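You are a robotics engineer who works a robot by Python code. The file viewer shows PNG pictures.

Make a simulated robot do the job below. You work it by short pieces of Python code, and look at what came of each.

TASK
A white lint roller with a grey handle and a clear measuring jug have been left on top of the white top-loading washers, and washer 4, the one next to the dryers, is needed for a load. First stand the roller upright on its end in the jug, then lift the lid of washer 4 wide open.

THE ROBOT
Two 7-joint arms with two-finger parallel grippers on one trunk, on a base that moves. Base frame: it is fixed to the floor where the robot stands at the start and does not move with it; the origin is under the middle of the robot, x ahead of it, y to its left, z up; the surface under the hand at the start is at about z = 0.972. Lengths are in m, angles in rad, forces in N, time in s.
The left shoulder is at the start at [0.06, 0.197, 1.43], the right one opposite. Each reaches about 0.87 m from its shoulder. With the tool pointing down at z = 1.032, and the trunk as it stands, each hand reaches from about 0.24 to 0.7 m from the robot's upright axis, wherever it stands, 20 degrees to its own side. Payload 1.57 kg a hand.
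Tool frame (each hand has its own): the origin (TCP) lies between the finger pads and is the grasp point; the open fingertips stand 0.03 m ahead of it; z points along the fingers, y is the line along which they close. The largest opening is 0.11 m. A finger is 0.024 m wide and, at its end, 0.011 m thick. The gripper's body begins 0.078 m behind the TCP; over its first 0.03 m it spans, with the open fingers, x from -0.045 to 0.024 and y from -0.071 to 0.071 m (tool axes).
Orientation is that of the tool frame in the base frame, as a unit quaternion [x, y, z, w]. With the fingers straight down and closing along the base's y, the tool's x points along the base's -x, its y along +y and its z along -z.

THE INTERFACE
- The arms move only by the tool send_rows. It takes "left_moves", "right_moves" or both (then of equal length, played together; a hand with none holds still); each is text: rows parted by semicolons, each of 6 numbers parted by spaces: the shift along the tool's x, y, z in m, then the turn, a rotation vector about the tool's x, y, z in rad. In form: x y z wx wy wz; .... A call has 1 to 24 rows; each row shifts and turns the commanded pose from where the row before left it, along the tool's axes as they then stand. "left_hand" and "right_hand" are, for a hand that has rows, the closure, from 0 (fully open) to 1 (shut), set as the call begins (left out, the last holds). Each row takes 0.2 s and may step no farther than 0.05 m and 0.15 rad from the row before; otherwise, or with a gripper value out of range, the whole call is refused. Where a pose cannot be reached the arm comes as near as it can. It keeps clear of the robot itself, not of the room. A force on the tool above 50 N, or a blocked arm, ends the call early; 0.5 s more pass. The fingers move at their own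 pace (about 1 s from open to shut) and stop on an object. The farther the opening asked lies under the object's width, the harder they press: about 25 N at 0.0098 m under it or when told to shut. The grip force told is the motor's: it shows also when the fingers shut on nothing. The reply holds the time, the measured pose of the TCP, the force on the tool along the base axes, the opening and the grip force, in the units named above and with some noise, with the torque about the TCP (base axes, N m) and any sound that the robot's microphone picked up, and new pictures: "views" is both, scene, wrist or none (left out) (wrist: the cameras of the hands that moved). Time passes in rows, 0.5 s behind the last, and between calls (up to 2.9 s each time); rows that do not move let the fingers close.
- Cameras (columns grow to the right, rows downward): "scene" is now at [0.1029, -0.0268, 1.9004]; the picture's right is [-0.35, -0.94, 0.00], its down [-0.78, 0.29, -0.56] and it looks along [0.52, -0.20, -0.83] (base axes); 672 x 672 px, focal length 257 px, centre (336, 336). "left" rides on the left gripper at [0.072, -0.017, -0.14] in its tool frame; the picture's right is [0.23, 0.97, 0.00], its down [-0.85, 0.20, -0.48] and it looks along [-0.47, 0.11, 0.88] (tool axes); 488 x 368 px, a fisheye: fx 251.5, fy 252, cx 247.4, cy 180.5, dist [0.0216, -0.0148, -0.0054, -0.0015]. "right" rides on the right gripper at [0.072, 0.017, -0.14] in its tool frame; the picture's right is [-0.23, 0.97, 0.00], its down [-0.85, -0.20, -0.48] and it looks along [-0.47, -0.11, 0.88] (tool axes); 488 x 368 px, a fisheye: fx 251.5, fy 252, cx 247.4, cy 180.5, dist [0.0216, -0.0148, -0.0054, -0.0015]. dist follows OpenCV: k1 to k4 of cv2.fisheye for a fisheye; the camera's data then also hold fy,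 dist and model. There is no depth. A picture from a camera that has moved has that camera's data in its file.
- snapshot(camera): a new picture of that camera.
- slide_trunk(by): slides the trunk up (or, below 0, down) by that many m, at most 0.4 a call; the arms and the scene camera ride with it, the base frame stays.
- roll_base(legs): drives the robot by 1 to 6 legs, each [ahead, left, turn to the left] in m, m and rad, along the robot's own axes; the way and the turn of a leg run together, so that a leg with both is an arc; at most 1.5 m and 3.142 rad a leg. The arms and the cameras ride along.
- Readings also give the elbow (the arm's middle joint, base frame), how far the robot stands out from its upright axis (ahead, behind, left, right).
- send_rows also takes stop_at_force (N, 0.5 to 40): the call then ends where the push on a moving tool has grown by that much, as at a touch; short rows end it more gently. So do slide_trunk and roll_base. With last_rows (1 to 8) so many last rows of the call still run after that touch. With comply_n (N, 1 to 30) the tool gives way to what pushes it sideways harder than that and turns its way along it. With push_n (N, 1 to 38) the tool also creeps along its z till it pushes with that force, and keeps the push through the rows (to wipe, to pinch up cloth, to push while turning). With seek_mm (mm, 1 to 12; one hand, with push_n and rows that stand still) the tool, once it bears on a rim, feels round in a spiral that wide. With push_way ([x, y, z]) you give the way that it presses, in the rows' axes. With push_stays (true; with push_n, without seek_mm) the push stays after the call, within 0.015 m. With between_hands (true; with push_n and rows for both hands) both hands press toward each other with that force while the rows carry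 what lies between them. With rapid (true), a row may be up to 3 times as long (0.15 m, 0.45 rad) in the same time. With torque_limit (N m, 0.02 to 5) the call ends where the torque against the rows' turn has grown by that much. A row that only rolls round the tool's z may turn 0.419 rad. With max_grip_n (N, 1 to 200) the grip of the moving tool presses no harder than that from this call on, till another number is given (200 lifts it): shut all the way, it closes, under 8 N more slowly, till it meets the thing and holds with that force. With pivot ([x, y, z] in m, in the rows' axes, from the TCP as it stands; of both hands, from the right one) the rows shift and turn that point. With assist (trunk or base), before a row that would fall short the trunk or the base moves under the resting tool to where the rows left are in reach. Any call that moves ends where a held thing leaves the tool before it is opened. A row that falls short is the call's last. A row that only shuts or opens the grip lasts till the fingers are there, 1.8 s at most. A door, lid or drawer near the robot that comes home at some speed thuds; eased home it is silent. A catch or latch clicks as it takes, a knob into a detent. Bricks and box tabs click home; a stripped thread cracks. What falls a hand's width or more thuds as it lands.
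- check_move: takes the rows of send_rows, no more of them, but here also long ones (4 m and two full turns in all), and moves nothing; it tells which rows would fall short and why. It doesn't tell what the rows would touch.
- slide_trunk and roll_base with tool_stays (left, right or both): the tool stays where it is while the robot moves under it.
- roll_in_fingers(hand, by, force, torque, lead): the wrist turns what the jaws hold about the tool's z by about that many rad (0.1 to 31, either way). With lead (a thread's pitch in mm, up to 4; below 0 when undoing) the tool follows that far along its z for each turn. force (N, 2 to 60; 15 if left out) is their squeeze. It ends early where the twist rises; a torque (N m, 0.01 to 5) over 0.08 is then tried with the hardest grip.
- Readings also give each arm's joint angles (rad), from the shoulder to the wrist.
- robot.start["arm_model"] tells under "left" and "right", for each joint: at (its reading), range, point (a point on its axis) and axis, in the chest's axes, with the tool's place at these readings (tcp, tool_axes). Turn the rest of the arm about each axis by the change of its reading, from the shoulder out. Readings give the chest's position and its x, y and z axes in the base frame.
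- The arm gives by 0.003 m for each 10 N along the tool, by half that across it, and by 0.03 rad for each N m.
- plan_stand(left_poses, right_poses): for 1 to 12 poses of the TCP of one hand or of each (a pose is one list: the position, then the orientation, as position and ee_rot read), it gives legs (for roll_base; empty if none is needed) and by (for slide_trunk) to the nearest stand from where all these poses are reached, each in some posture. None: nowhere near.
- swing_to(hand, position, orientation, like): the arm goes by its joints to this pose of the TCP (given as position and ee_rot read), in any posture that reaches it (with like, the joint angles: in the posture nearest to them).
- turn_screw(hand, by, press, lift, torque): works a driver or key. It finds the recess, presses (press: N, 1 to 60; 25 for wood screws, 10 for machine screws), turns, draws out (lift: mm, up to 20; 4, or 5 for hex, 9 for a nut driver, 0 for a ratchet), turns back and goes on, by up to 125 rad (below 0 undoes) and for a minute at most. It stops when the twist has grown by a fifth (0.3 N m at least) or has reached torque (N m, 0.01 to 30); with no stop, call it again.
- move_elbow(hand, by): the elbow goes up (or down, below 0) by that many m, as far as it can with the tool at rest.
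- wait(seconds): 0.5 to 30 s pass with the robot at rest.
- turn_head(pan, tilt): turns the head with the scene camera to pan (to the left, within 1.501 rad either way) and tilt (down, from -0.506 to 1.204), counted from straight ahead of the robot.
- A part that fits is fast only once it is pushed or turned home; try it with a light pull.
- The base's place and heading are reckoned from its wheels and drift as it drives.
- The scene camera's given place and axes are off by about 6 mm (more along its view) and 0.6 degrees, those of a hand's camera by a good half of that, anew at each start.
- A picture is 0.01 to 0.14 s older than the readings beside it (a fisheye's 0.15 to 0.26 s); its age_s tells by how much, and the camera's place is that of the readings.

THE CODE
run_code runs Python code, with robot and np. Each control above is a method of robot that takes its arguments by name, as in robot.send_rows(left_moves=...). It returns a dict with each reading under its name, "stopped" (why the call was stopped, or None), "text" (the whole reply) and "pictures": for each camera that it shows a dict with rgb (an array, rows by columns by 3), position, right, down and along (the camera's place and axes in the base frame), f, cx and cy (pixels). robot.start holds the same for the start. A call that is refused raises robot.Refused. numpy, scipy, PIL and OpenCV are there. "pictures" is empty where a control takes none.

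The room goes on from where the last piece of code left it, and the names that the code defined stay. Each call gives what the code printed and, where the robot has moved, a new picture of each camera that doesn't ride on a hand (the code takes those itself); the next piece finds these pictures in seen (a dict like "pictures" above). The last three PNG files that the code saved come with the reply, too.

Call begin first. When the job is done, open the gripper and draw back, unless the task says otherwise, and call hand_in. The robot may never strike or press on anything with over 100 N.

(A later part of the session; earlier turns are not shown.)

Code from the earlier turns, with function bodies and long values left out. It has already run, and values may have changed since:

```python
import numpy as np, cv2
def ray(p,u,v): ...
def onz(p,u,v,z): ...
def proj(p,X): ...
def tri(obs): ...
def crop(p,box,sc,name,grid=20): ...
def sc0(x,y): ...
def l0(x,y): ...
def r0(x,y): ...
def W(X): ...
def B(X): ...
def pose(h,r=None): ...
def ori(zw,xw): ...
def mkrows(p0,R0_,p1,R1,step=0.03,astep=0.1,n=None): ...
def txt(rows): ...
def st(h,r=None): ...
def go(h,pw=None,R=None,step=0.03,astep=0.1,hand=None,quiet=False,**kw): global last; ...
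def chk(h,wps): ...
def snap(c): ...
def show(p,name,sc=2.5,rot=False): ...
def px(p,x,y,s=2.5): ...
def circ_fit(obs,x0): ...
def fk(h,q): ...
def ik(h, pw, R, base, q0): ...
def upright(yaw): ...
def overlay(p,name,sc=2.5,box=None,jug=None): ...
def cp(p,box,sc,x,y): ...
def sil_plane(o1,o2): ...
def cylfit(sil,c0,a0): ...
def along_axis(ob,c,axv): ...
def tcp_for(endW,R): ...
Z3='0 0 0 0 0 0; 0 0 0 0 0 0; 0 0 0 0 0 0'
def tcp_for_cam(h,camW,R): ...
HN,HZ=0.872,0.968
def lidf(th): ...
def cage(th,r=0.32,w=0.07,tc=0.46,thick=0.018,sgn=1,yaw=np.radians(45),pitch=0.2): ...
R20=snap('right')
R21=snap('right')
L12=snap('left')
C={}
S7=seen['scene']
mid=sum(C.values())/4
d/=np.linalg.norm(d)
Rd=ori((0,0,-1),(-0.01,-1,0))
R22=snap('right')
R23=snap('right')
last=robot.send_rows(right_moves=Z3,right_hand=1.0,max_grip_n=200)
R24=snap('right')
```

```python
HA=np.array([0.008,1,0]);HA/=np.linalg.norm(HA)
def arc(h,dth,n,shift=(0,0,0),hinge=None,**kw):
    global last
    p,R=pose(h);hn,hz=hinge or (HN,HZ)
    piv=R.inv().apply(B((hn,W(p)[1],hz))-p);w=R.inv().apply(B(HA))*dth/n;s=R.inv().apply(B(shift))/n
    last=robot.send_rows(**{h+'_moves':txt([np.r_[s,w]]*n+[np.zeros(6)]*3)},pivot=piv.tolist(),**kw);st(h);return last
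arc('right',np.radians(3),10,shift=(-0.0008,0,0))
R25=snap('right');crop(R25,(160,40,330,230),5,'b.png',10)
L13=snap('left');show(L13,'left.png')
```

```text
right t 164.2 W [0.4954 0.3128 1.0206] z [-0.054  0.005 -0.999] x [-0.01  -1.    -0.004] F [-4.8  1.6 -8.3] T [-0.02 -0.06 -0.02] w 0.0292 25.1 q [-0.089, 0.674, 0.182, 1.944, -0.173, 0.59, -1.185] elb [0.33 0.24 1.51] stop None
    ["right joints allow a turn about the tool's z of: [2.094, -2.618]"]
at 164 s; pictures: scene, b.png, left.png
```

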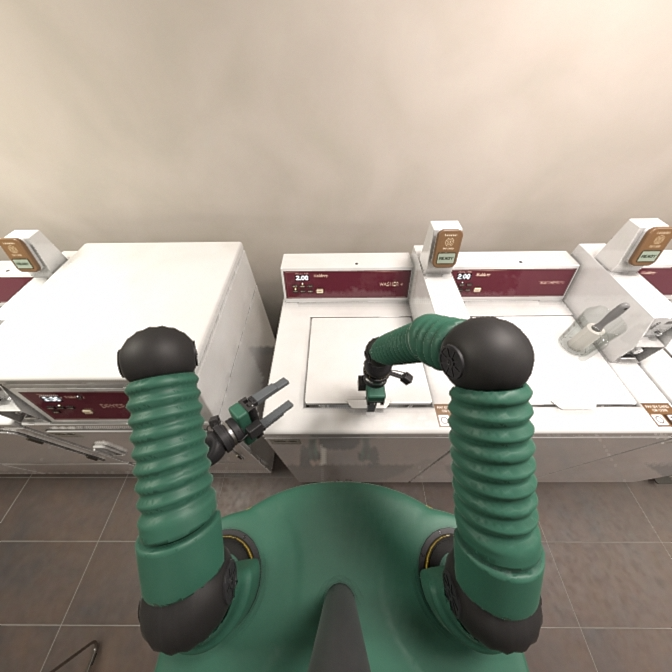

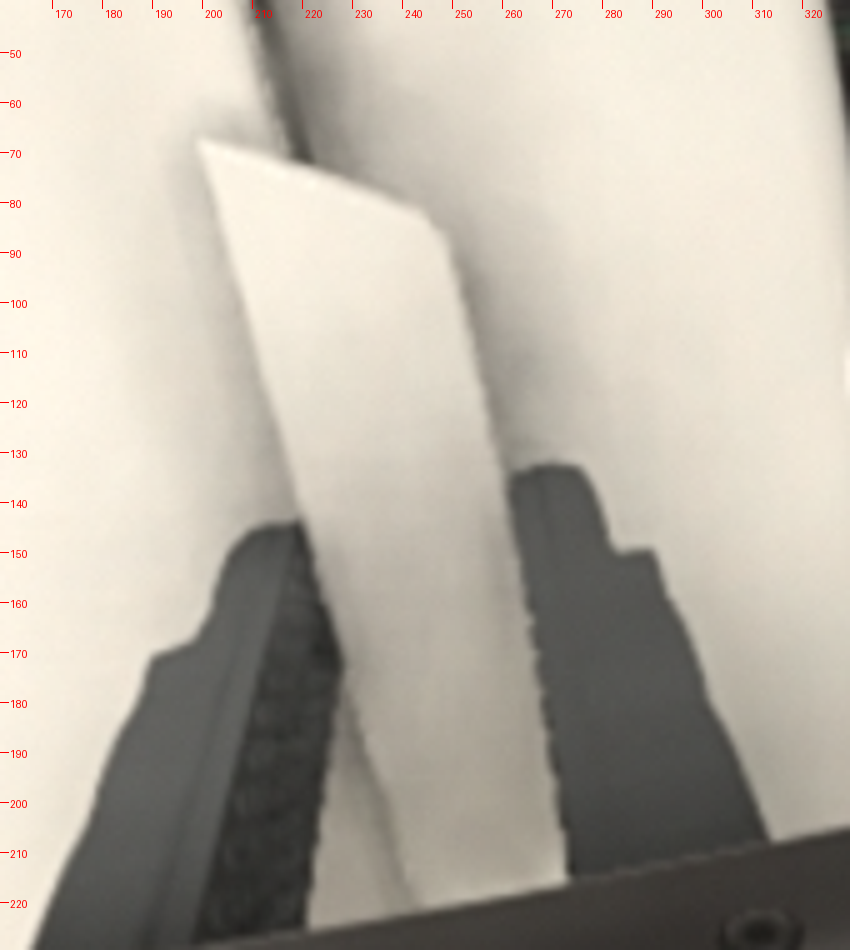

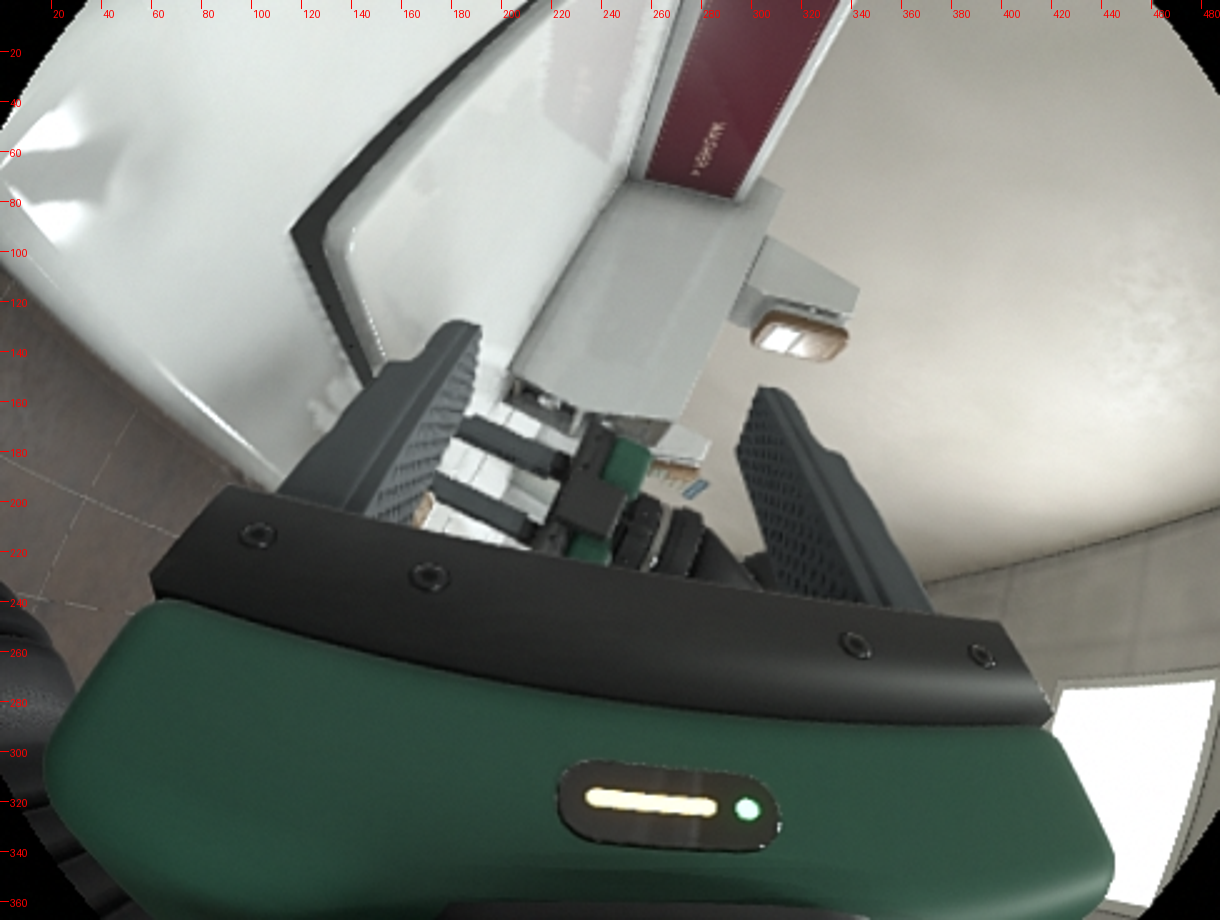

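```python
th=np.radians(3)
for dd in (4,4,4,4):
    er,en=lidf(th);F=W(last['right_force']);Fr=F@er
    if last['right_gripper_width']<0.026 or F@en>-3: print('lost?');break
    sh=er*np.clip(Fr*0.00022,-0.002,0.002)+np.array([0,np.clip(F[1]*0.00015,-.001,.001),0])
    arc('right',np.radians(dd),6,shift=sh); th+=np.radians(dd)
    er,en=lidf(th);F=W(last['right_force']);print(np.degrees(th),'Fr',F@er,'Fn',F@en)
R26=snap('right');crop(R26,(160,40,330,230),5,'b.png',10)
L14=snap('left');show(L14,'left.png')
```

```text
right t 166.1 W [0.5003 0.3123 1.049 ] z [-0.122  0.007 -0.992] x [-0.009 -1.    -0.006] F [-2.1  1.4 -9.6] T [-0.11  0.1  -0.04] w 0.0292 25.2 q [-0.052, 0.648, 0.216, 1.866, -0.136, 0.761, -1.227] elb [0.32 0.24 1.52] stop None
    ["right joints allow a turn about the tool's z of: [2.443, -2.443]"]
7.0 Fr 0.9380042651492633 Fn -9.787266766226347
right t 168.0 W [0.5058 0.3138 1.0774] z [-0.198  0.007 -0.98 ] x [-0.01  -1.    -0.005] F [-4.9  0.5 -8. ] T [0.03 0.16 0.02] w 0.0292 25.2 q [-0.033, 0.653, 0.234, 1.752, -0.11, 0.944, -1.257] elb [0.33 0.23 1.52] stop None
    ["right joints allow a turn about the tool's z of: [2.618, -2.443]"]
11.0 Fr 3.284724602298013 Fn -8.788219343268672
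right t 169.9 W [0.5127 0.3131 1.0998] z [-0.265  0.006 -0.964] x [-0.011 -1.    -0.003] F [-5.4 -0.7 -7.1] T [-0.03  0.14 -0.03] w 0.0292 25.3 q [-0.026, 0.67, 0.244, 1.639, -0.093, 1.105, -1.274] elb [0.33 0.23 1.51] stop None
    ["right joints allow a turn about the tool's z of: [2.967, -2.443]"]
14.999999999999998 Fr 3.3450958907372343 Fn -8.246776623439299
right t 171.8 W [0.5233 0.3132 1.127 ] z [-0.33   0.008 -0.944] x [-0.011 -1.    -0.005] F [-5.4  0.7 -7.1] T [ 0.    0.12 -0.03] w 0.0292 25.5 q [-0.023, 0.707, 0.25, 1.489, -0.079, 1.29, -1.29] elb [0.34 0.23 1.5 ] stop None
    ["right joints allow a turn about the tool's z of: [3.316, -2.443]"]
18.999999999999996 Fr 2.8206956228815137 Fn -8.480350228068758
at 172 s; pictures: scene, b.png, left.png
```

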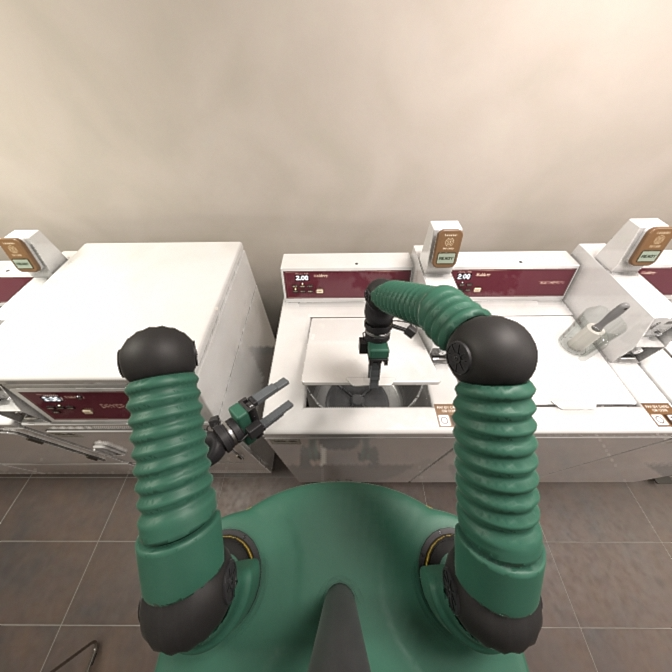

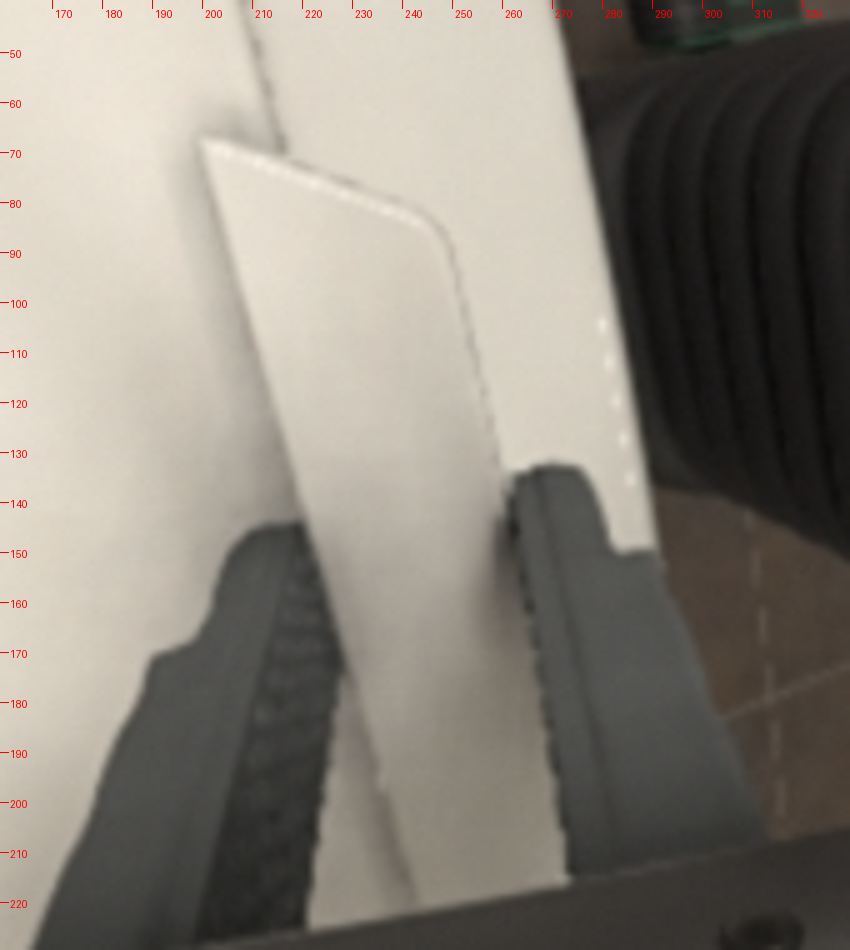

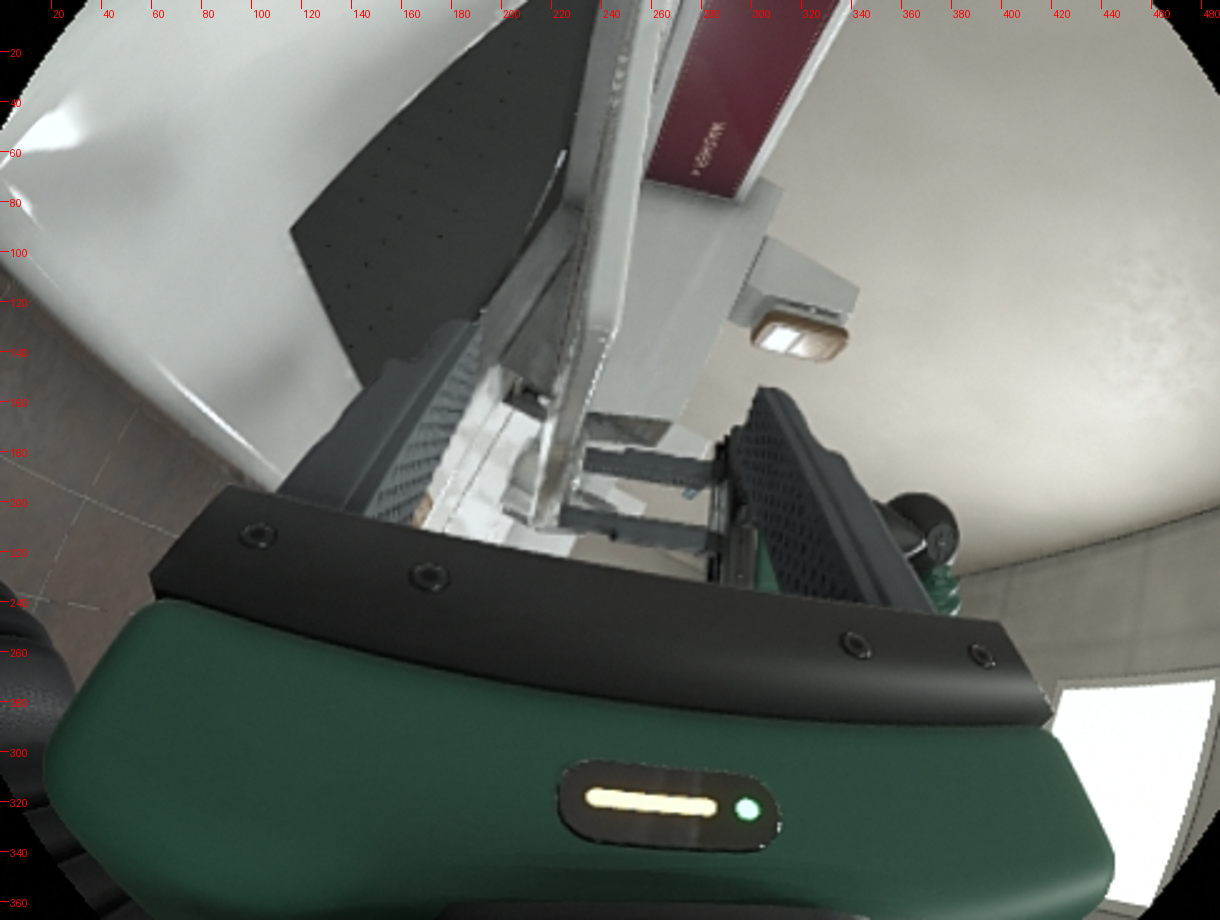

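```python
def ont(p,u,v,t):
    o,d=ray(p,u,v);o=W(o);d=W(d);return o+d*(t-o[1])/d[1]
HN,HZ=0.875,0.972
th=np.radians(19.3);er,en=lidf(th)
for q in [(615,330),(585,325),(645,150),(612,150),(657,10),(628,10)]:
    X=ont(*px(L14,*q),0.519);v=X-np.array([HN,0,HZ]);print(q,X,round(v@er,4),round(v@en,4))
S8=seen['scene'];crop(S8,(290,300,450,420),8,'a.png',10)
base=W(last['chest position']);print(base)
def sched(d):
    s=np.clip((d-60)/40,0,1)
    return dict(r=0.31,tc=0.464,thick=0.012,sgn=-1,yaw=np.radians(45-3*s),pitch=0.2-0.1*s)
for db in (0,0.04):
  q=np.array(last['left_joint angles'])
  for d in (19,30,45,60,75,90,95,100,105,110):
    T,R,b=cage(np.radians(d),w=0.06,**sched(d))
    q,e1,e2=ik('left',T,R,base+np.array([db,0,0]),q)
    print('  ',d,T.round(3),round(b),q.round(2),round(e1,3),round(e2,3),(fk('left',q)[2][3]+base).round(2))
```

```text
(615, 330) [0.5213 0.519  1.092 ] 0.3735 -0.0036
(585, 325) [0.5174 0.519  1.0818] 0.3738 -0.0146
(645, 150) [0.6087 0.519  1.0633] 0.2815 -0.0019
(612, 150) [0.6    0.519  1.0515] 0.2858 -0.0159
(657, 10) [0.7166 0.519  1.0208] 0.1657 -0.0063
(628, 10) [0.7051 0.519  1.0084] 0.1724 -0.0218
[0.0541 0.4148 1.2898]
   19 [0.566 0.486 1.096] 2 [-0.02  0.92 -0.16  2.28 -0.87 -1.5  -1.29] 0.0 0.0 [0.38 0.61 1.45]
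   30 [0.591 0.488 1.15 ] 10 [-0.01  0.74 -0.16  2.26 -0.92 -1.36 -1.02] 0.0 0.0 [0.35 0.62 1.5 ]
   45 [0.641 0.493 1.214] 20 [ 0.    0.6  -0.15  2.12 -1.01 -1.19 -0.59] 0.0 0.0 [0.32 0.62 1.53]
   60 [0.707 0.497 1.261] 30 [ 0.02  0.61 -0.13  1.85 -1.13 -1.06 -0.12] 0.0 0.0 [0.32 0.62 1.53]
   75 [0.782 0.502 1.287] 40 [ 0.04  0.75 -0.1   1.5  -1.19 -0.98  0.35] 0.0 0.0 [0.35 0.63 1.49]
   90 [0.862 0.506 1.29 ] 47 [ 0.05  1.02 -0.09  1.01 -1.27 -0.9   0.95] 0.0 0.0 [0.39 0.63 1.42]
   95 [0.888 0.506 1.285] 48 [ 0.06  1.15 -0.1   0.77 -1.32 -0.88  1.21] 0.0 0.0 [0.41 0.63 1.38]
   100 [0.914 0.506 1.278] 48 [ 0.06  1.43 -0.19  0.25 -1.42 -0.84  1.67] 0.001 0.002 [0.42 0.64 1.3 ]
   105 [0.94  0.506 1.269] 48 [ 0.05  1.46 -0.19  0.23 -1.41 -0.79  1.79] 0.02 0.038 [0.42 0.64 1.29]
   110 [0.965 0.505 1.259] 47 [ 0.04  1.47 -0.19  0.23 -1.39 -0.74  1.89] 0.04 0.071 [0.42 0.63 1.29]
   19 [0.566 0.486 1.096] 2 [-0.01  0.92 -0.16  2.41 -0.88 -1.58 -1.39] 0.0 0.0 [0.38 0.62 1.45]
   30 [0.591 0.488 1.15 ] 10 [-0.    0.71 -0.17  2.4  -0.92 -1.43 -1.11] 0.0 0.0 [0.34 0.62 1.5 ]
   45 [0.641 0.493 1.214] 20 [ 0.01  0.54 -0.16  2.27 -1.   -1.24 -0.67] 0.0 0.0 [0.3  0.62 1.54]
   60 [0.707 0.497 1.261] 30 [ 0.02  0.52 -0.14  2.02 -1.1  -1.1  -0.2 ] 0.0 0.0 [0.3  0.62 1.54]
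   75 [0.782 0.502 1.287] 40 [ 0.05  0.65 -0.1   1.7  -1.15 -1.02  0.25] 0.0 0.0 [0.33 0.63 1.52]
   90 [0.862 0.506 1.29 ] 47 [ 0.07  0.87 -0.06  1.3  -1.2  -0.94  0.78] 0.0 0.0 [0.37 0.63 1.46]
   95 [0.888 0.506 1.285] 48 [ 0.07  0.97 -0.05  1.13 -1.23 -0.91  0.99] 0.0 0.0 [0.39 0.63 1.44]
   100 [0.914 0.506 1.278] 48 [ 0.07  1.09 -0.05  0.93 -1.27 -0.88  1.22] 0.0 0.0 [0.4  0.64 1.4 ]
   105 [0.94  0.506 1.269] 48 [ 0.06  1.25 -0.08  0.64 -1.34 -0.86  1.52] 0.0 0.0 [0.42 0.64 1.36]
   110 [0.965 0.505 1.259] 47 [ 0.06  1.47 -0.16  0.23 -1.42 -0.81  1.89] 0.009 0.017 [0.42 0.64 1.29]
at 172 s; pictures: a.png
```

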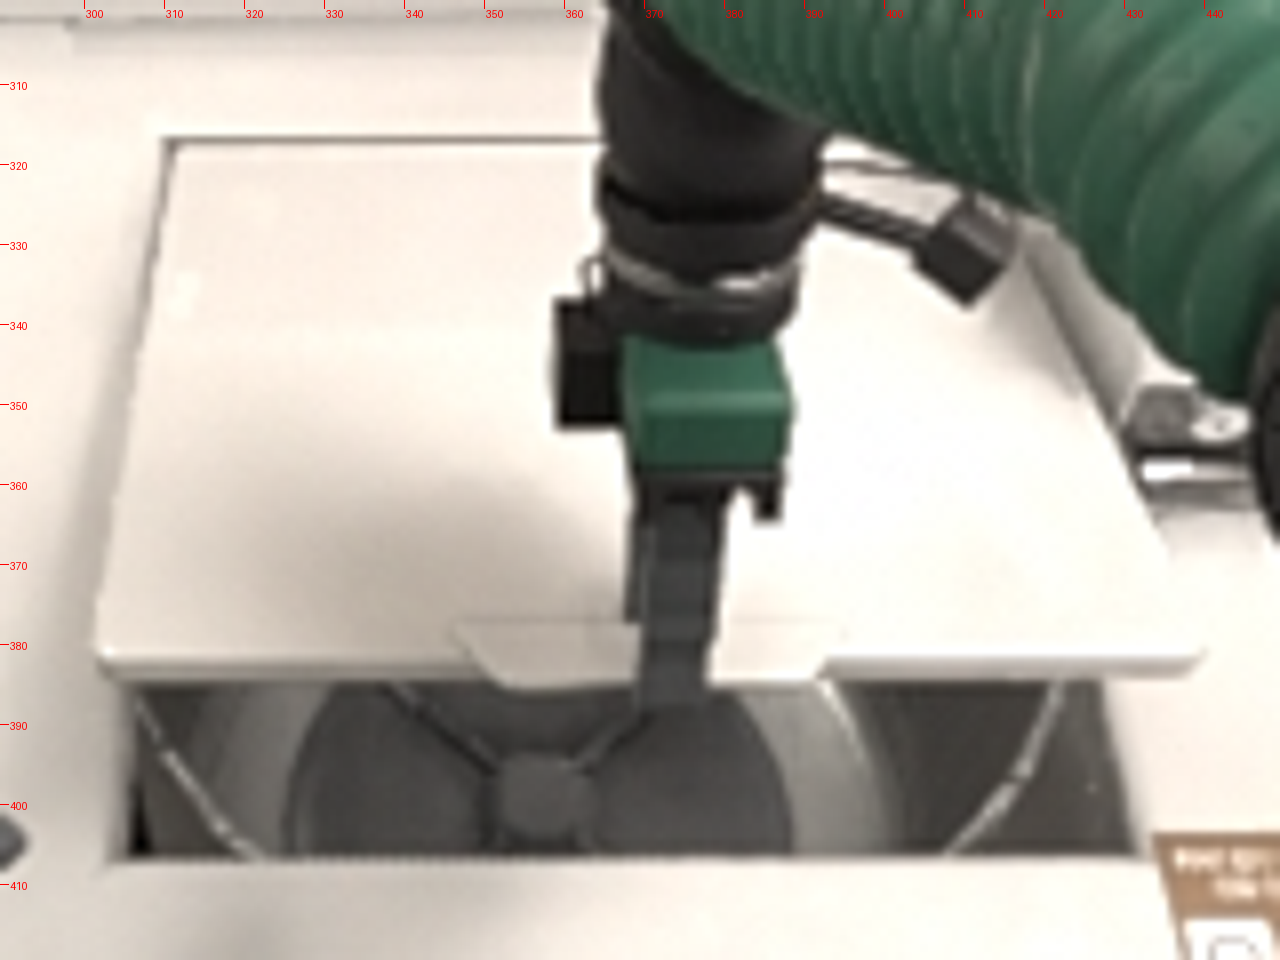

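```python
def sched(d):
    s=np.clip((d-60)/40,0,1)
    return dict(r=0.315,tc=0.464,thick=0.015,sgn=-1,yaw=np.radians(45-1*s),pitch=0.2-0.1*s)
T,R,b=cage(th,w=0.06,**sched(19.3));zt=W(R.apply([0,0,1]))
go('left',T-0.02*en-0.115*zt,R,step=0.015,hand=0.45,stop_at_force=4)
if not last['stopped']: go('left',T-0.02*en,R,step=0.015,stop_at_force=4)
L15=snap('left');show(L15,'a.png')
if not last['stopped']: go('left',T+0.008*en,R,step=0.002,stop_at_force=3)
last=robot.wait(seconds=0.6);st('left');st('right');print(T)
L16=snap('left');show(L16,'left.png')
```

```text
left t 172.7 W [0.4746 0.5655 1.1019] z [ 0.689 -0.697 -0.199] x [ 0.659  0.717 -0.228] F [-0.7  0.7  1.4] T [-0.01  0.01  0.02] w 0.0609 0.1 q [0.157, 0.939, -0.377, 2.487, -1.21, -1.74, -1.456] elb [0.37 0.66 1.45] stop None
    ["left joints allow a turn about the tool's z of: [1.571, -4.538]"]
left t 177.9 W [0.5541 0.4855 1.0791] z [ 0.695 -0.69  -0.202] x [ 0.652  0.723 -0.227] F [-1.1 -0.2 -0.4] T [ 0.   -0.01  0.02] w 0.0609 0.0 q [-0.003, 0.969, -0.155, 2.3, -0.869, -1.545, -1.346] elb [0.39 0.61 1.44] stop None
    ["left joints allow a turn about the tool's z of: [1.92, -6.283]"]
left t 181.0 W [0.5614 0.4871 1.0975] z [ 0.694 -0.692 -0.196] x [ 0.652  0.721 -0.235] F [ 0.5 -0.3  0.3] T [ 0.01  0.01 -0.01] w 0.0609 0.1 q [-0.007, 0.901, -0.159, 2.309, -0.88, -1.511, -1.299] elb [0.38 0.61 1.46] stop stopped in row 13 (left hand): the force on the tool changed by as much as was asked; the commanded pose now lies on the row's line, as far along as the tool got
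    ["left joints allow a turn about the tool's z of: [1.92, -6.283]", "stopped in row 13 (left hand): the force on the tool changed by as much as was asked; the commanded pose now lies on the row's line, as far along as the tool got"]
left t 181.6 W [0.5613 0.4871 1.0972] z [ 0.694 -0.692 -0.196] x [ 0.652  0.721 -0.235] F [-0.6  0.1  0.9] T [-0.03  0.02  0.01] w 0.0609 0.0 q [-0.007, 0.902, -0.159, 2.309, -0.88, -1.511, -1.299] elb [0.38 0.61 1.46] stop None
right t 181.6 W [0.5236 0.3112 1.1281] z [-0.331  0.006 -0.943] x [-0.009 -1.    -0.003] F [-4.1  1.8 -8.1] T [-0.02 -0.01 -0.01] w 0.0292 25.4 q [-0.024, 0.705, 0.25, 1.487, -0.079, 1.293, -1.288] elb [0.33 0.23 1.5 ] stop None
[0.561  0.4857 1.0965]
at 182 s; pictures: scene, a.png, left.png
```

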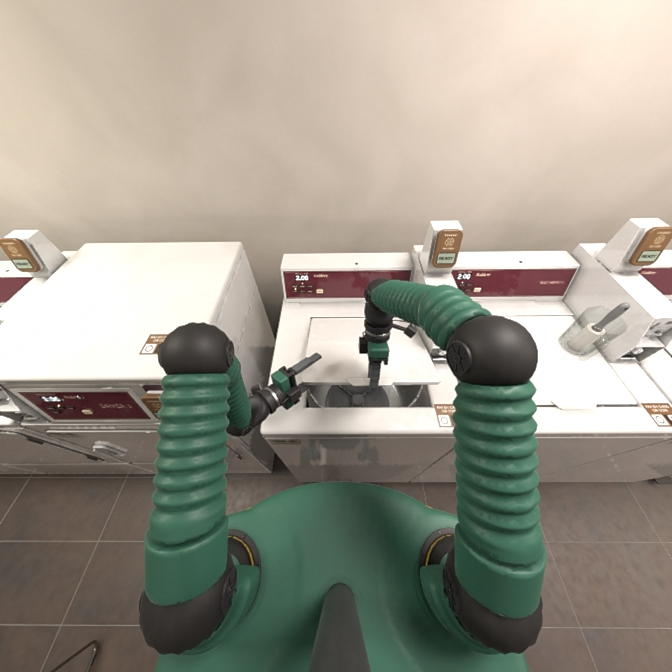

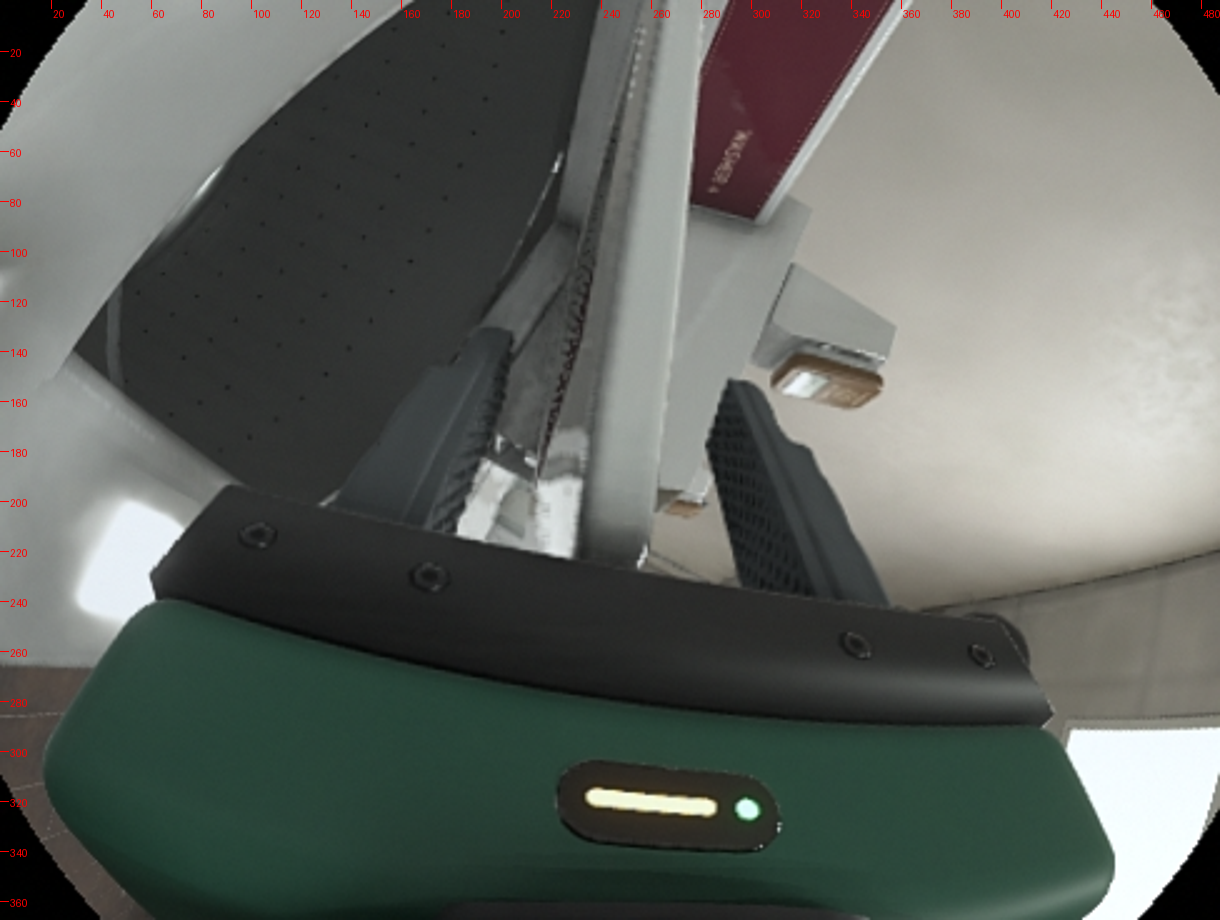

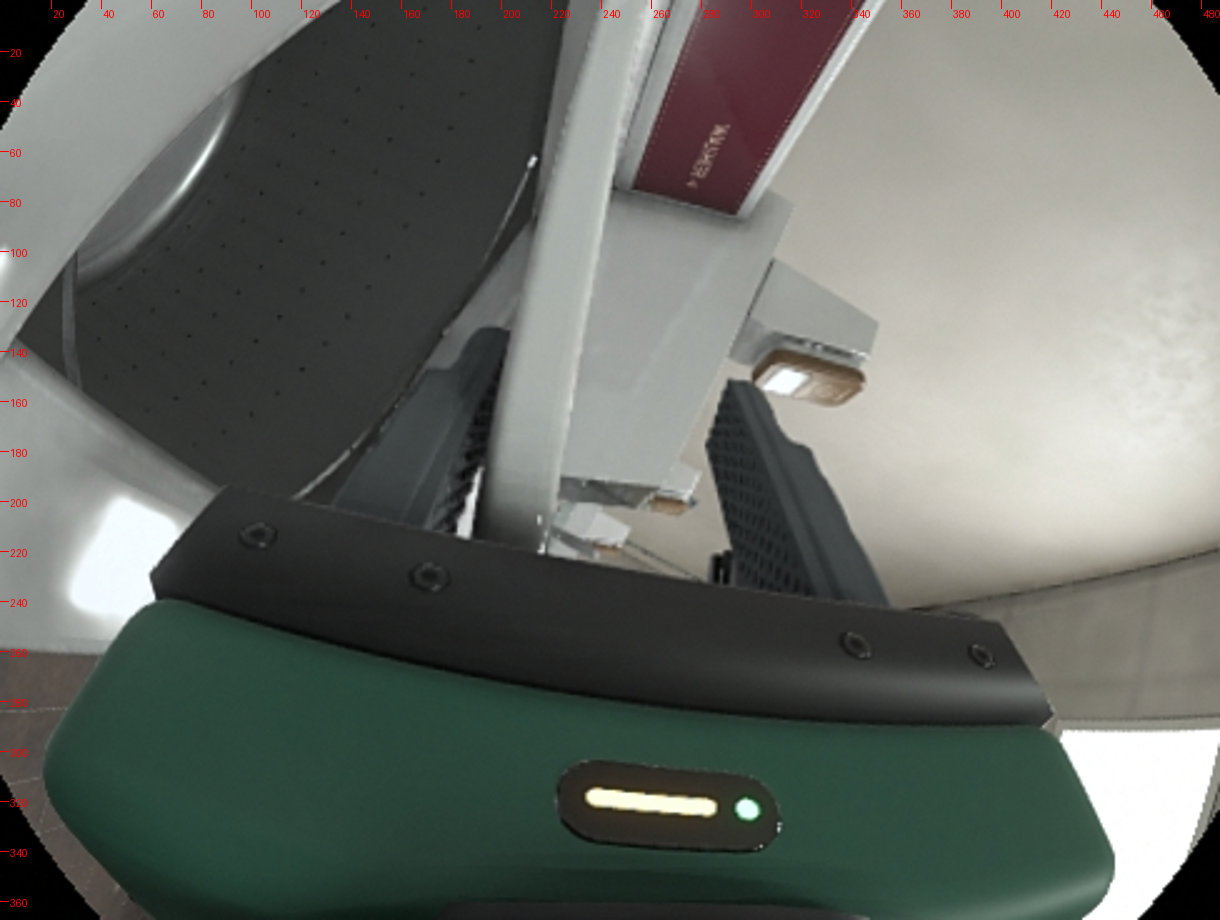

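```python
p,R=pose('left')
last=robot.send_rows(left_moves=txt([np.r_[R.inv().apply(B(en*0.0012)),0,0,0]]*2+[np.zeros(6)]*3));st('left');st('right')
last=robot.send_rows(right_moves=Z3,right_hand=0.55);st('right');st('left')
last=robot.send_rows(right_moves='; '.join(['0 0 -0.01 0 0 0']*6));st('right');st('left')
Rp=ori((0.3,0,-0.95),(-0.6,-0.7,0))
print(chk('right',[((0.42,0.0,1.26),Rp)]))
go('right',(0.42,0.0,1.26),Rp);st('left')
```

```text
left t 182.7 W [0.5621 0.4856 1.0994] z [ 0.695 -0.691 -0.2  ] x [ 0.651  0.722 -0.233] F [-0.4 -0.4 -4. ] T [ 0.17  0.01 -0.01] w 0.0617 2.3 q [-0.009, 0.89, -0.161, 2.314, -0.88, -1.504, -1.297] elb [0.38 0.61 1.46] stop None
    ["left joints allow a turn about the tool's z of: [1.92, -6.283]"]
right t 182.7 W [0.5241 0.3118 1.1298] z [-0.336  0.007 -0.942] x [-0.009 -1.    -0.004] F [-5.2  0.8 -4.5] T [ 0.03  0.11 -0.03] w 0.0292 25.4 q [-0.023, 0.705, 0.25, 1.482, -0.079, 1.3, -1.29] elb [0.33 0.23 1.5 ] stop None
    ["left joints allow a turn about the tool's z of: [1.92, -6.283]"]
right t 184.8 W [0.5245 0.3116 1.1284] z [-0.331  0.006 -0.943] x [-0.009 -1.    -0.003] F [-0.9  0.1 -0.8] T [-0.    0.03  0.01] w 0.0498 0.1 q [-0.024, 0.7, 0.25, 1.494, -0.079, 1.29, -1.286] elb [0.34 0.23 1.51] stop None
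    ["right joints allow a turn about the tool's z of: [3.316, -2.443]"]
left t 184.8 W [0.5612 0.4852 1.0977] z [ 0.688 -0.695 -0.207] x [ 0.656  0.719 -0.231] F [ -2.6  -0.6 -11.2] T [ 0.29  0.11 -0.12] w 0.0634 5.3 q [-0.01, 0.892, -0.164, 2.314, -0.885, -1.503, -1.299] elb [0.38 0.61 1.46] stop None
    ["right joints allow a turn about the tool's z of: [3.316, -2.443]"]
right t 186.4 W [0.5438 0.3111 1.184 ] z [-0.329  0.007 -0.944] x [-0.01  -1.    -0.004] F [0.3 0.  0.1] T [-0.01 -0.03 -0.01] w 0.0498 0.1 q [-0.024, 0.681, 0.257, 1.328, -0.073, 1.471, -1.295] elb [0.33 0.23 1.51] stop None
    ["right joints allow a turn about the tool's z of: [3.84, -2.269]"]
left t 186.4 W [0.5612 0.4852 1.0977] z [ 0.688 -0.695 -0.207] x [ 0.656  0.719 -0.231] F [ -2.6  -0.7 -10.8] T [ 0.27  0.11 -0.04] w 0.063 5.7 q [-0.009, 0.892, -0.164, 2.314, -0.887, -1.503, -1.299] elb [0.38 0.61 1.46] stop None
    ["right joints allow a turn about the tool's z of: [3.84, -2.269]"]
every row is in reach
right t 189.7 W [ 0.421  -0.0007  1.2609] z [ 0.302 -0.002 -0.953] x [-0.602 -0.776 -0.189] F [ 0.2 -0.5  0.4] T [0.01 0.02 0.02] w 0.0498 0.2 q [0.607, -0.031, -0.134, 2.068, 0.262, 0.89, -1.777] elb [0.13 0.2  1.6 ] stop None
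    ["right joints allow a turn about the tool's z of: [4.712, -1.222]"]
left t 189.7 W [0.5612 0.4852 1.0978] z [ 0.692 -0.692 -0.205] x [ 0.654  0.721 -0.23 ] F [-2.9  0.2 -9.7] T [ 0.3   0.13 -0.1 ] w 0.063 4.9 q [-0.009, 0.892, -0.166, 2.311, -0.887, -1.499, -1.297] elb [0.38 0.61 1.46] stop None
    ["right joints allow a turn about the tool's z of: [4.712, -1.222]"]
at 190 s; pictures: scene
```

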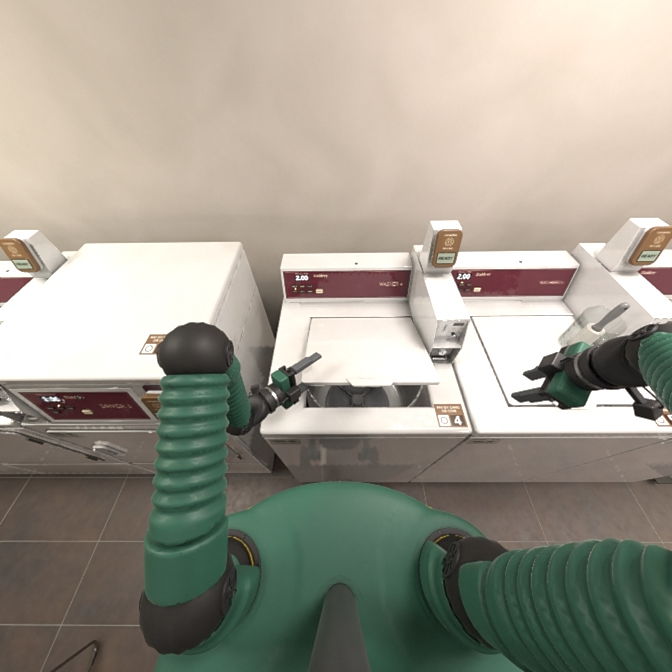

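```python
cur=19.3;wc=0.06
def cagepath(d0,d1,stepd=1.5,**kw):
    global last,cur
    n=max(1,int(np.ceil(abs(d1-d0)/stepd)));ds=np.linspace(d0,d1,n+1);rows=[]
    for a0,a1 in zip(ds[:-1],ds[1:]):
        T0,R0_,_=cage(np.radians(a0),w=wc,**sched(a0));T1,R1_,_=cage(np.radians(a1),w=wc,**sched(a1))
        rows+=mkrows(B(T0),R0_,B(T1),R1_,n=1)
    last=robot.send_rows(left_moves=txt(rows+[np.zeros(6)]*3),**kw);st('left')
    T1,R1_,b=cage(np.radians(d1),w=wc,**sched(d1));p,R=pose('left')
    er,en=lidf(np.radians(d1));F=W(last['left_force'])
    print('deg',d1,'err',(W(p)-T1).round(4),round((R1_.inv()*R).magnitude(),3),'Fn',round(F@en,1),'Fr',round(F@er,1))
    if not last['stopped']: cur=d1
cagepath(cur,38)
if not last['stopped']: cagepath(cur,60)
L17=snap('left');show(L17,'left.png')
```

```text
left t 193.0 W [0.6092 0.4902 1.1881] z [ 0.685 -0.699 -0.204] x [ 0.573  0.69  -0.441] F [-6.7  0.6 -7.2] T [ 0.27  0.17 -0.2 ] w 0.0626 4.9 q [0.014, 0.618, -0.155, 2.229, -0.997, -1.265, -0.796] elb [0.32 0.62 1.53] stop None
    ["left joints allow a turn about the tool's z of: [2.443, -6.283]"]
deg 38 err [-0.0009 -0.0005  0.0018] 0.012 Fn -9.8 Fr 0.8
left t 196.7 W [0.6999 0.4963 1.2683] z [ 0.688 -0.698 -0.195] x [ 0.403  0.592 -0.698] F [-4.8 -2.3 -4.5] T [ 0.11  0.09 -0.2 ] w 0.0624 3.4 q [0.045, 0.578, -0.115, 1.876, -1.148, -1.065, -0.113] elb [0.31 0.62 1.53] stop None
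    ["left joints allow a turn about the tool's z of: [2.967, -3.142]"]
deg 60 err [-0.0018 -0.0005  0.0043] 0.009 Fn -6.4 Fr -1.5
at 197 s; pictures: scene, left.png
```

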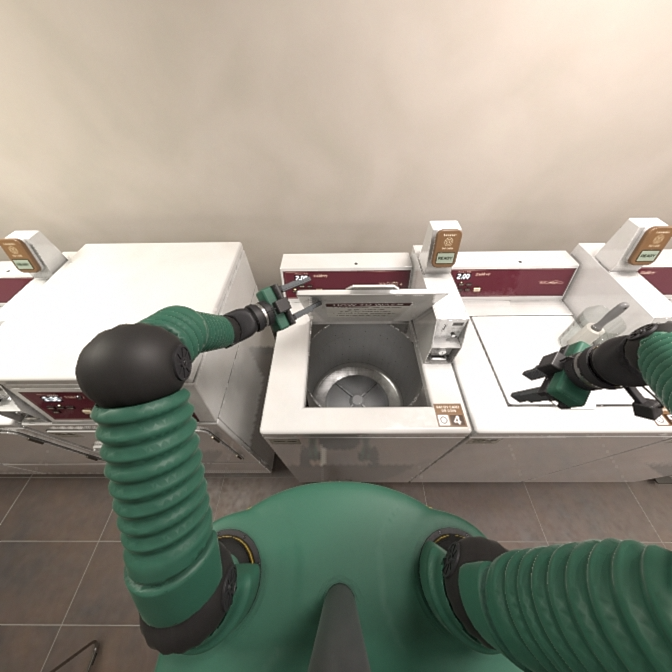

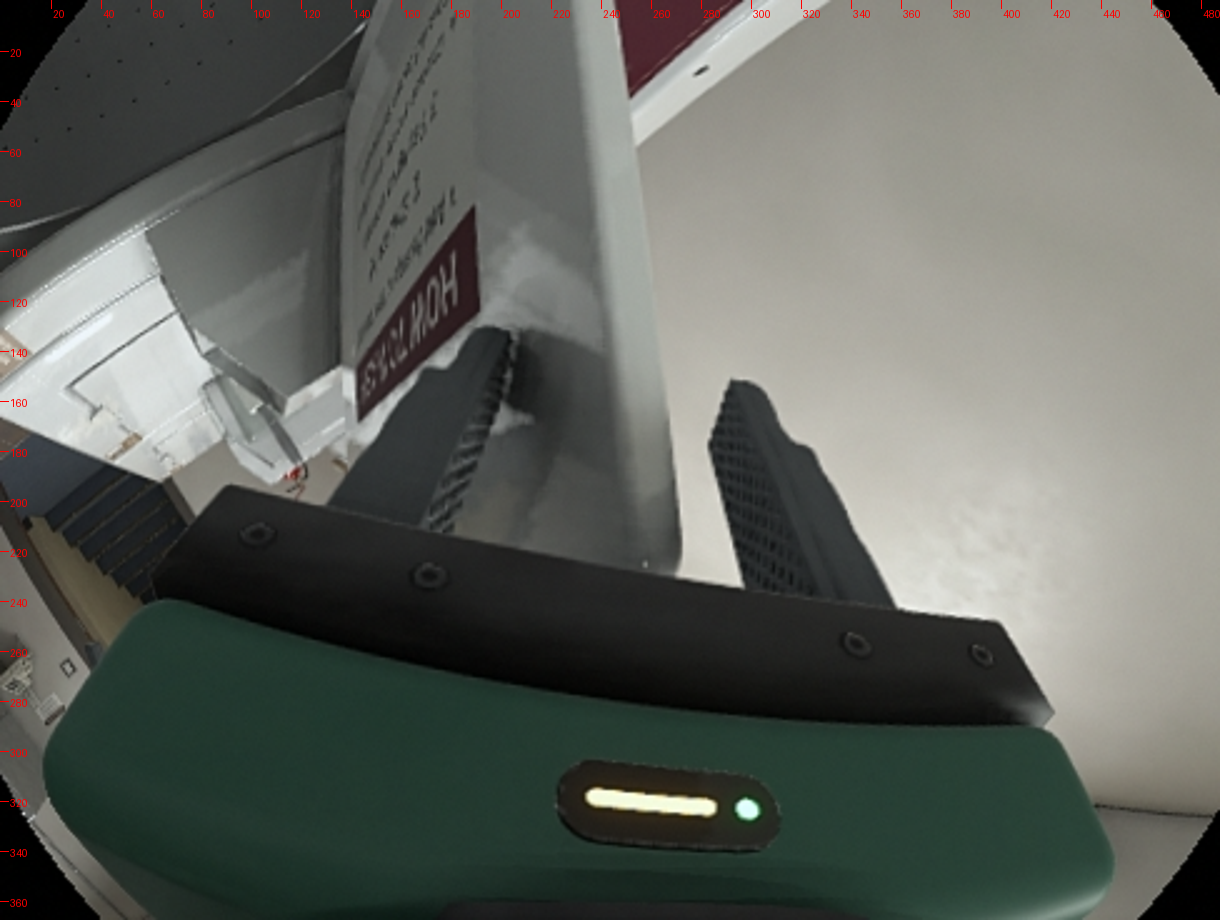

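```python
last=robot.roll_base(legs=[[0.03,0,0]],tool_stays='left')
print(last['stopped'],W(last['chest position']));st('left');st('right')
if not last['stopped']: cagepath(cur,80,stepd=1.2)
L18=snap('left');show(L18,'left.png')
```

```text
None [0.0818 0.4126 1.2889]
left t 198.1 W [0.7003 0.4962 1.2683] z [ 0.688 -0.699 -0.196] x [ 0.405  0.594 -0.696] F [-4.9 -0.8 -3.8] T [ 0.15  0.09 -0.14] w 0.062 2.7 q [0.051, 0.511, -0.119, 1.998, -1.134, -1.091, -0.173] elb [0.33 0.63 1.54] stop None
right t 198.1 W [ 0.448  -0.001   1.2616] z [ 0.301  0.    -0.954] x [-0.602 -0.776 -0.19 ] F [-0.4  0.  -0.4] T [ 0.02 -0.   -0.03] w 0.0498 0.0 q [0.606, -0.031, -0.133, 2.068, 0.26, 0.892, -1.775] elb [0.16 0.2  1.6 ] stop None
left t 202.3 W [0.803  0.5012 1.2989] z [ 0.695 -0.705 -0.142] x [ 0.171  0.354 -0.92 ] F [-2.7 -0.8  0. ] T [-0.01  0.06 -0.11] w 0.0616 0.3 q [0.089, 0.717, -0.065, 1.529, -1.227, -1.014, 0.48] elb [0.37 0.64 1.5 ] stop None
    ["left joints allow a turn about the tool's z of: [3.665, -2.618]"]
deg 80 err [-0.0021 -0.0023  0.0038] 0.018 Fn -2.7 Fr 0.5
at 202 s; pictures: scene, left.png
```

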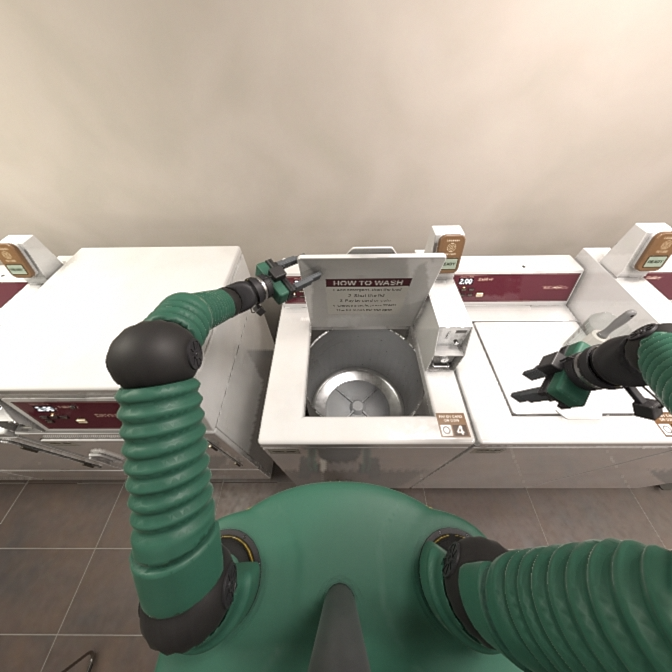

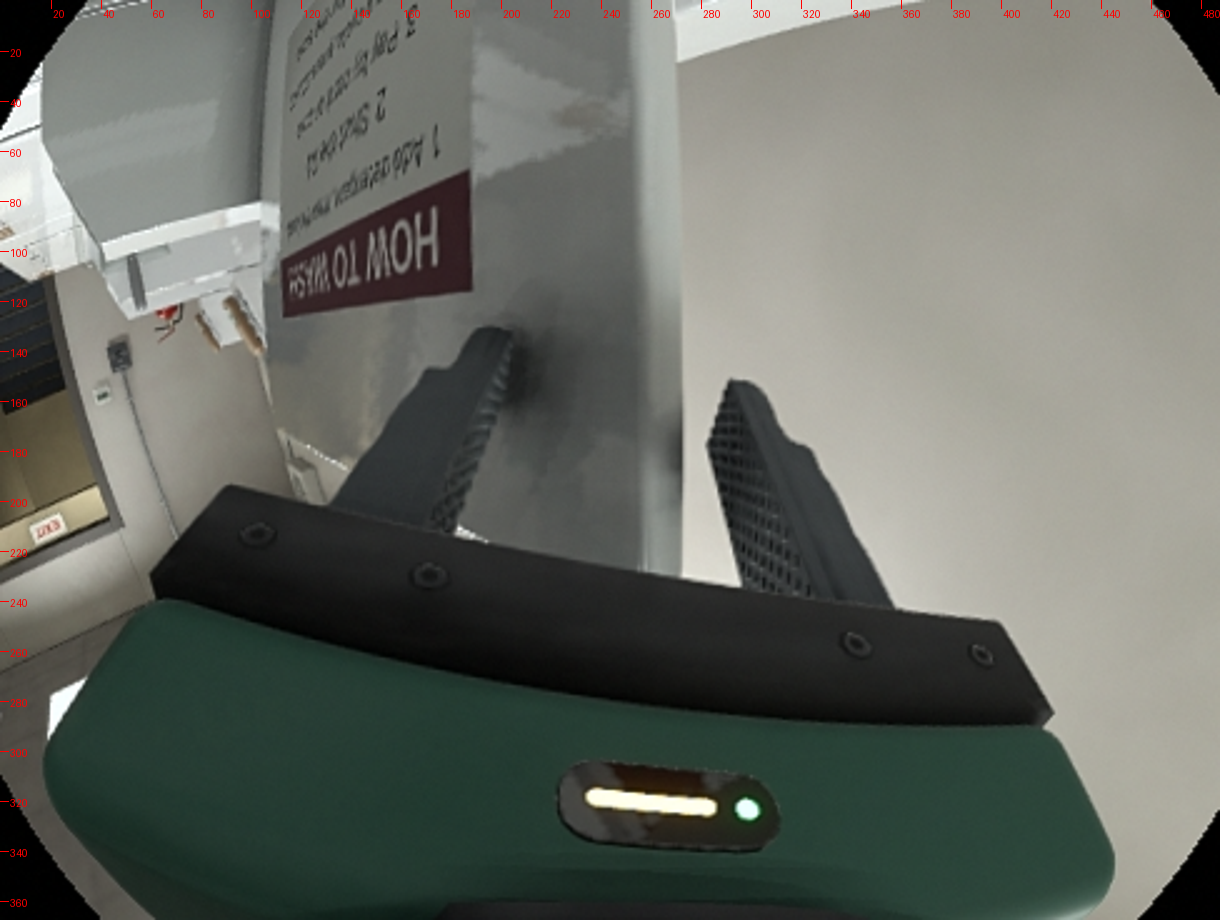

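```python
cagepath(cur,88,stepd=0.7,stop_at_force=7)
if not last['stopped']: cagepath(cur,94,stepd=0.5,stop_at_force=6)
L19=snap('left');show(L19,'left.png')
```

```text
left t 206.1 W [0.8484 0.505  1.3002] z [ 0.7   -0.702 -0.13 ] x [ 0.033  0.214 -0.976] F [-1.6 -0.3 -0.4] T [-0.01  0.02 -0.1 ] w 0.0614 0.9 q [0.098, 0.855, -0.049, 1.283, -1.272, -0.97, 0.792] elb [0.4  0.64 1.47] stop None
    ["left joints allow a turn about the tool's z of: [4.014, -2.269]"]
deg 88 err [-0.0005 -0.0004  0.0047] 0.014 Fn -1.6 Fr -0.3
left t 209.3 W [0.8816 0.5052 1.2964] z [ 0.705 -0.7   -0.116] x [-0.07   0.094 -0.993] F [ 0.7 -0.7 -0.6] T [-0.02  0.04 -0.02] w 0.061 0.0 q [0.099, 0.979, -0.045, 1.068, -1.312, -0.946, 1.045] elb [0.42 0.64 1.43] stop None
    ["left joints allow a turn about the tool's z of: [4.189, -1.92]"]
deg 94 err [ 0.     -0.001   0.0051] 0.011 Fn 0.8 Fr -0.5
at 209 s; pictures: scene, left.png
```

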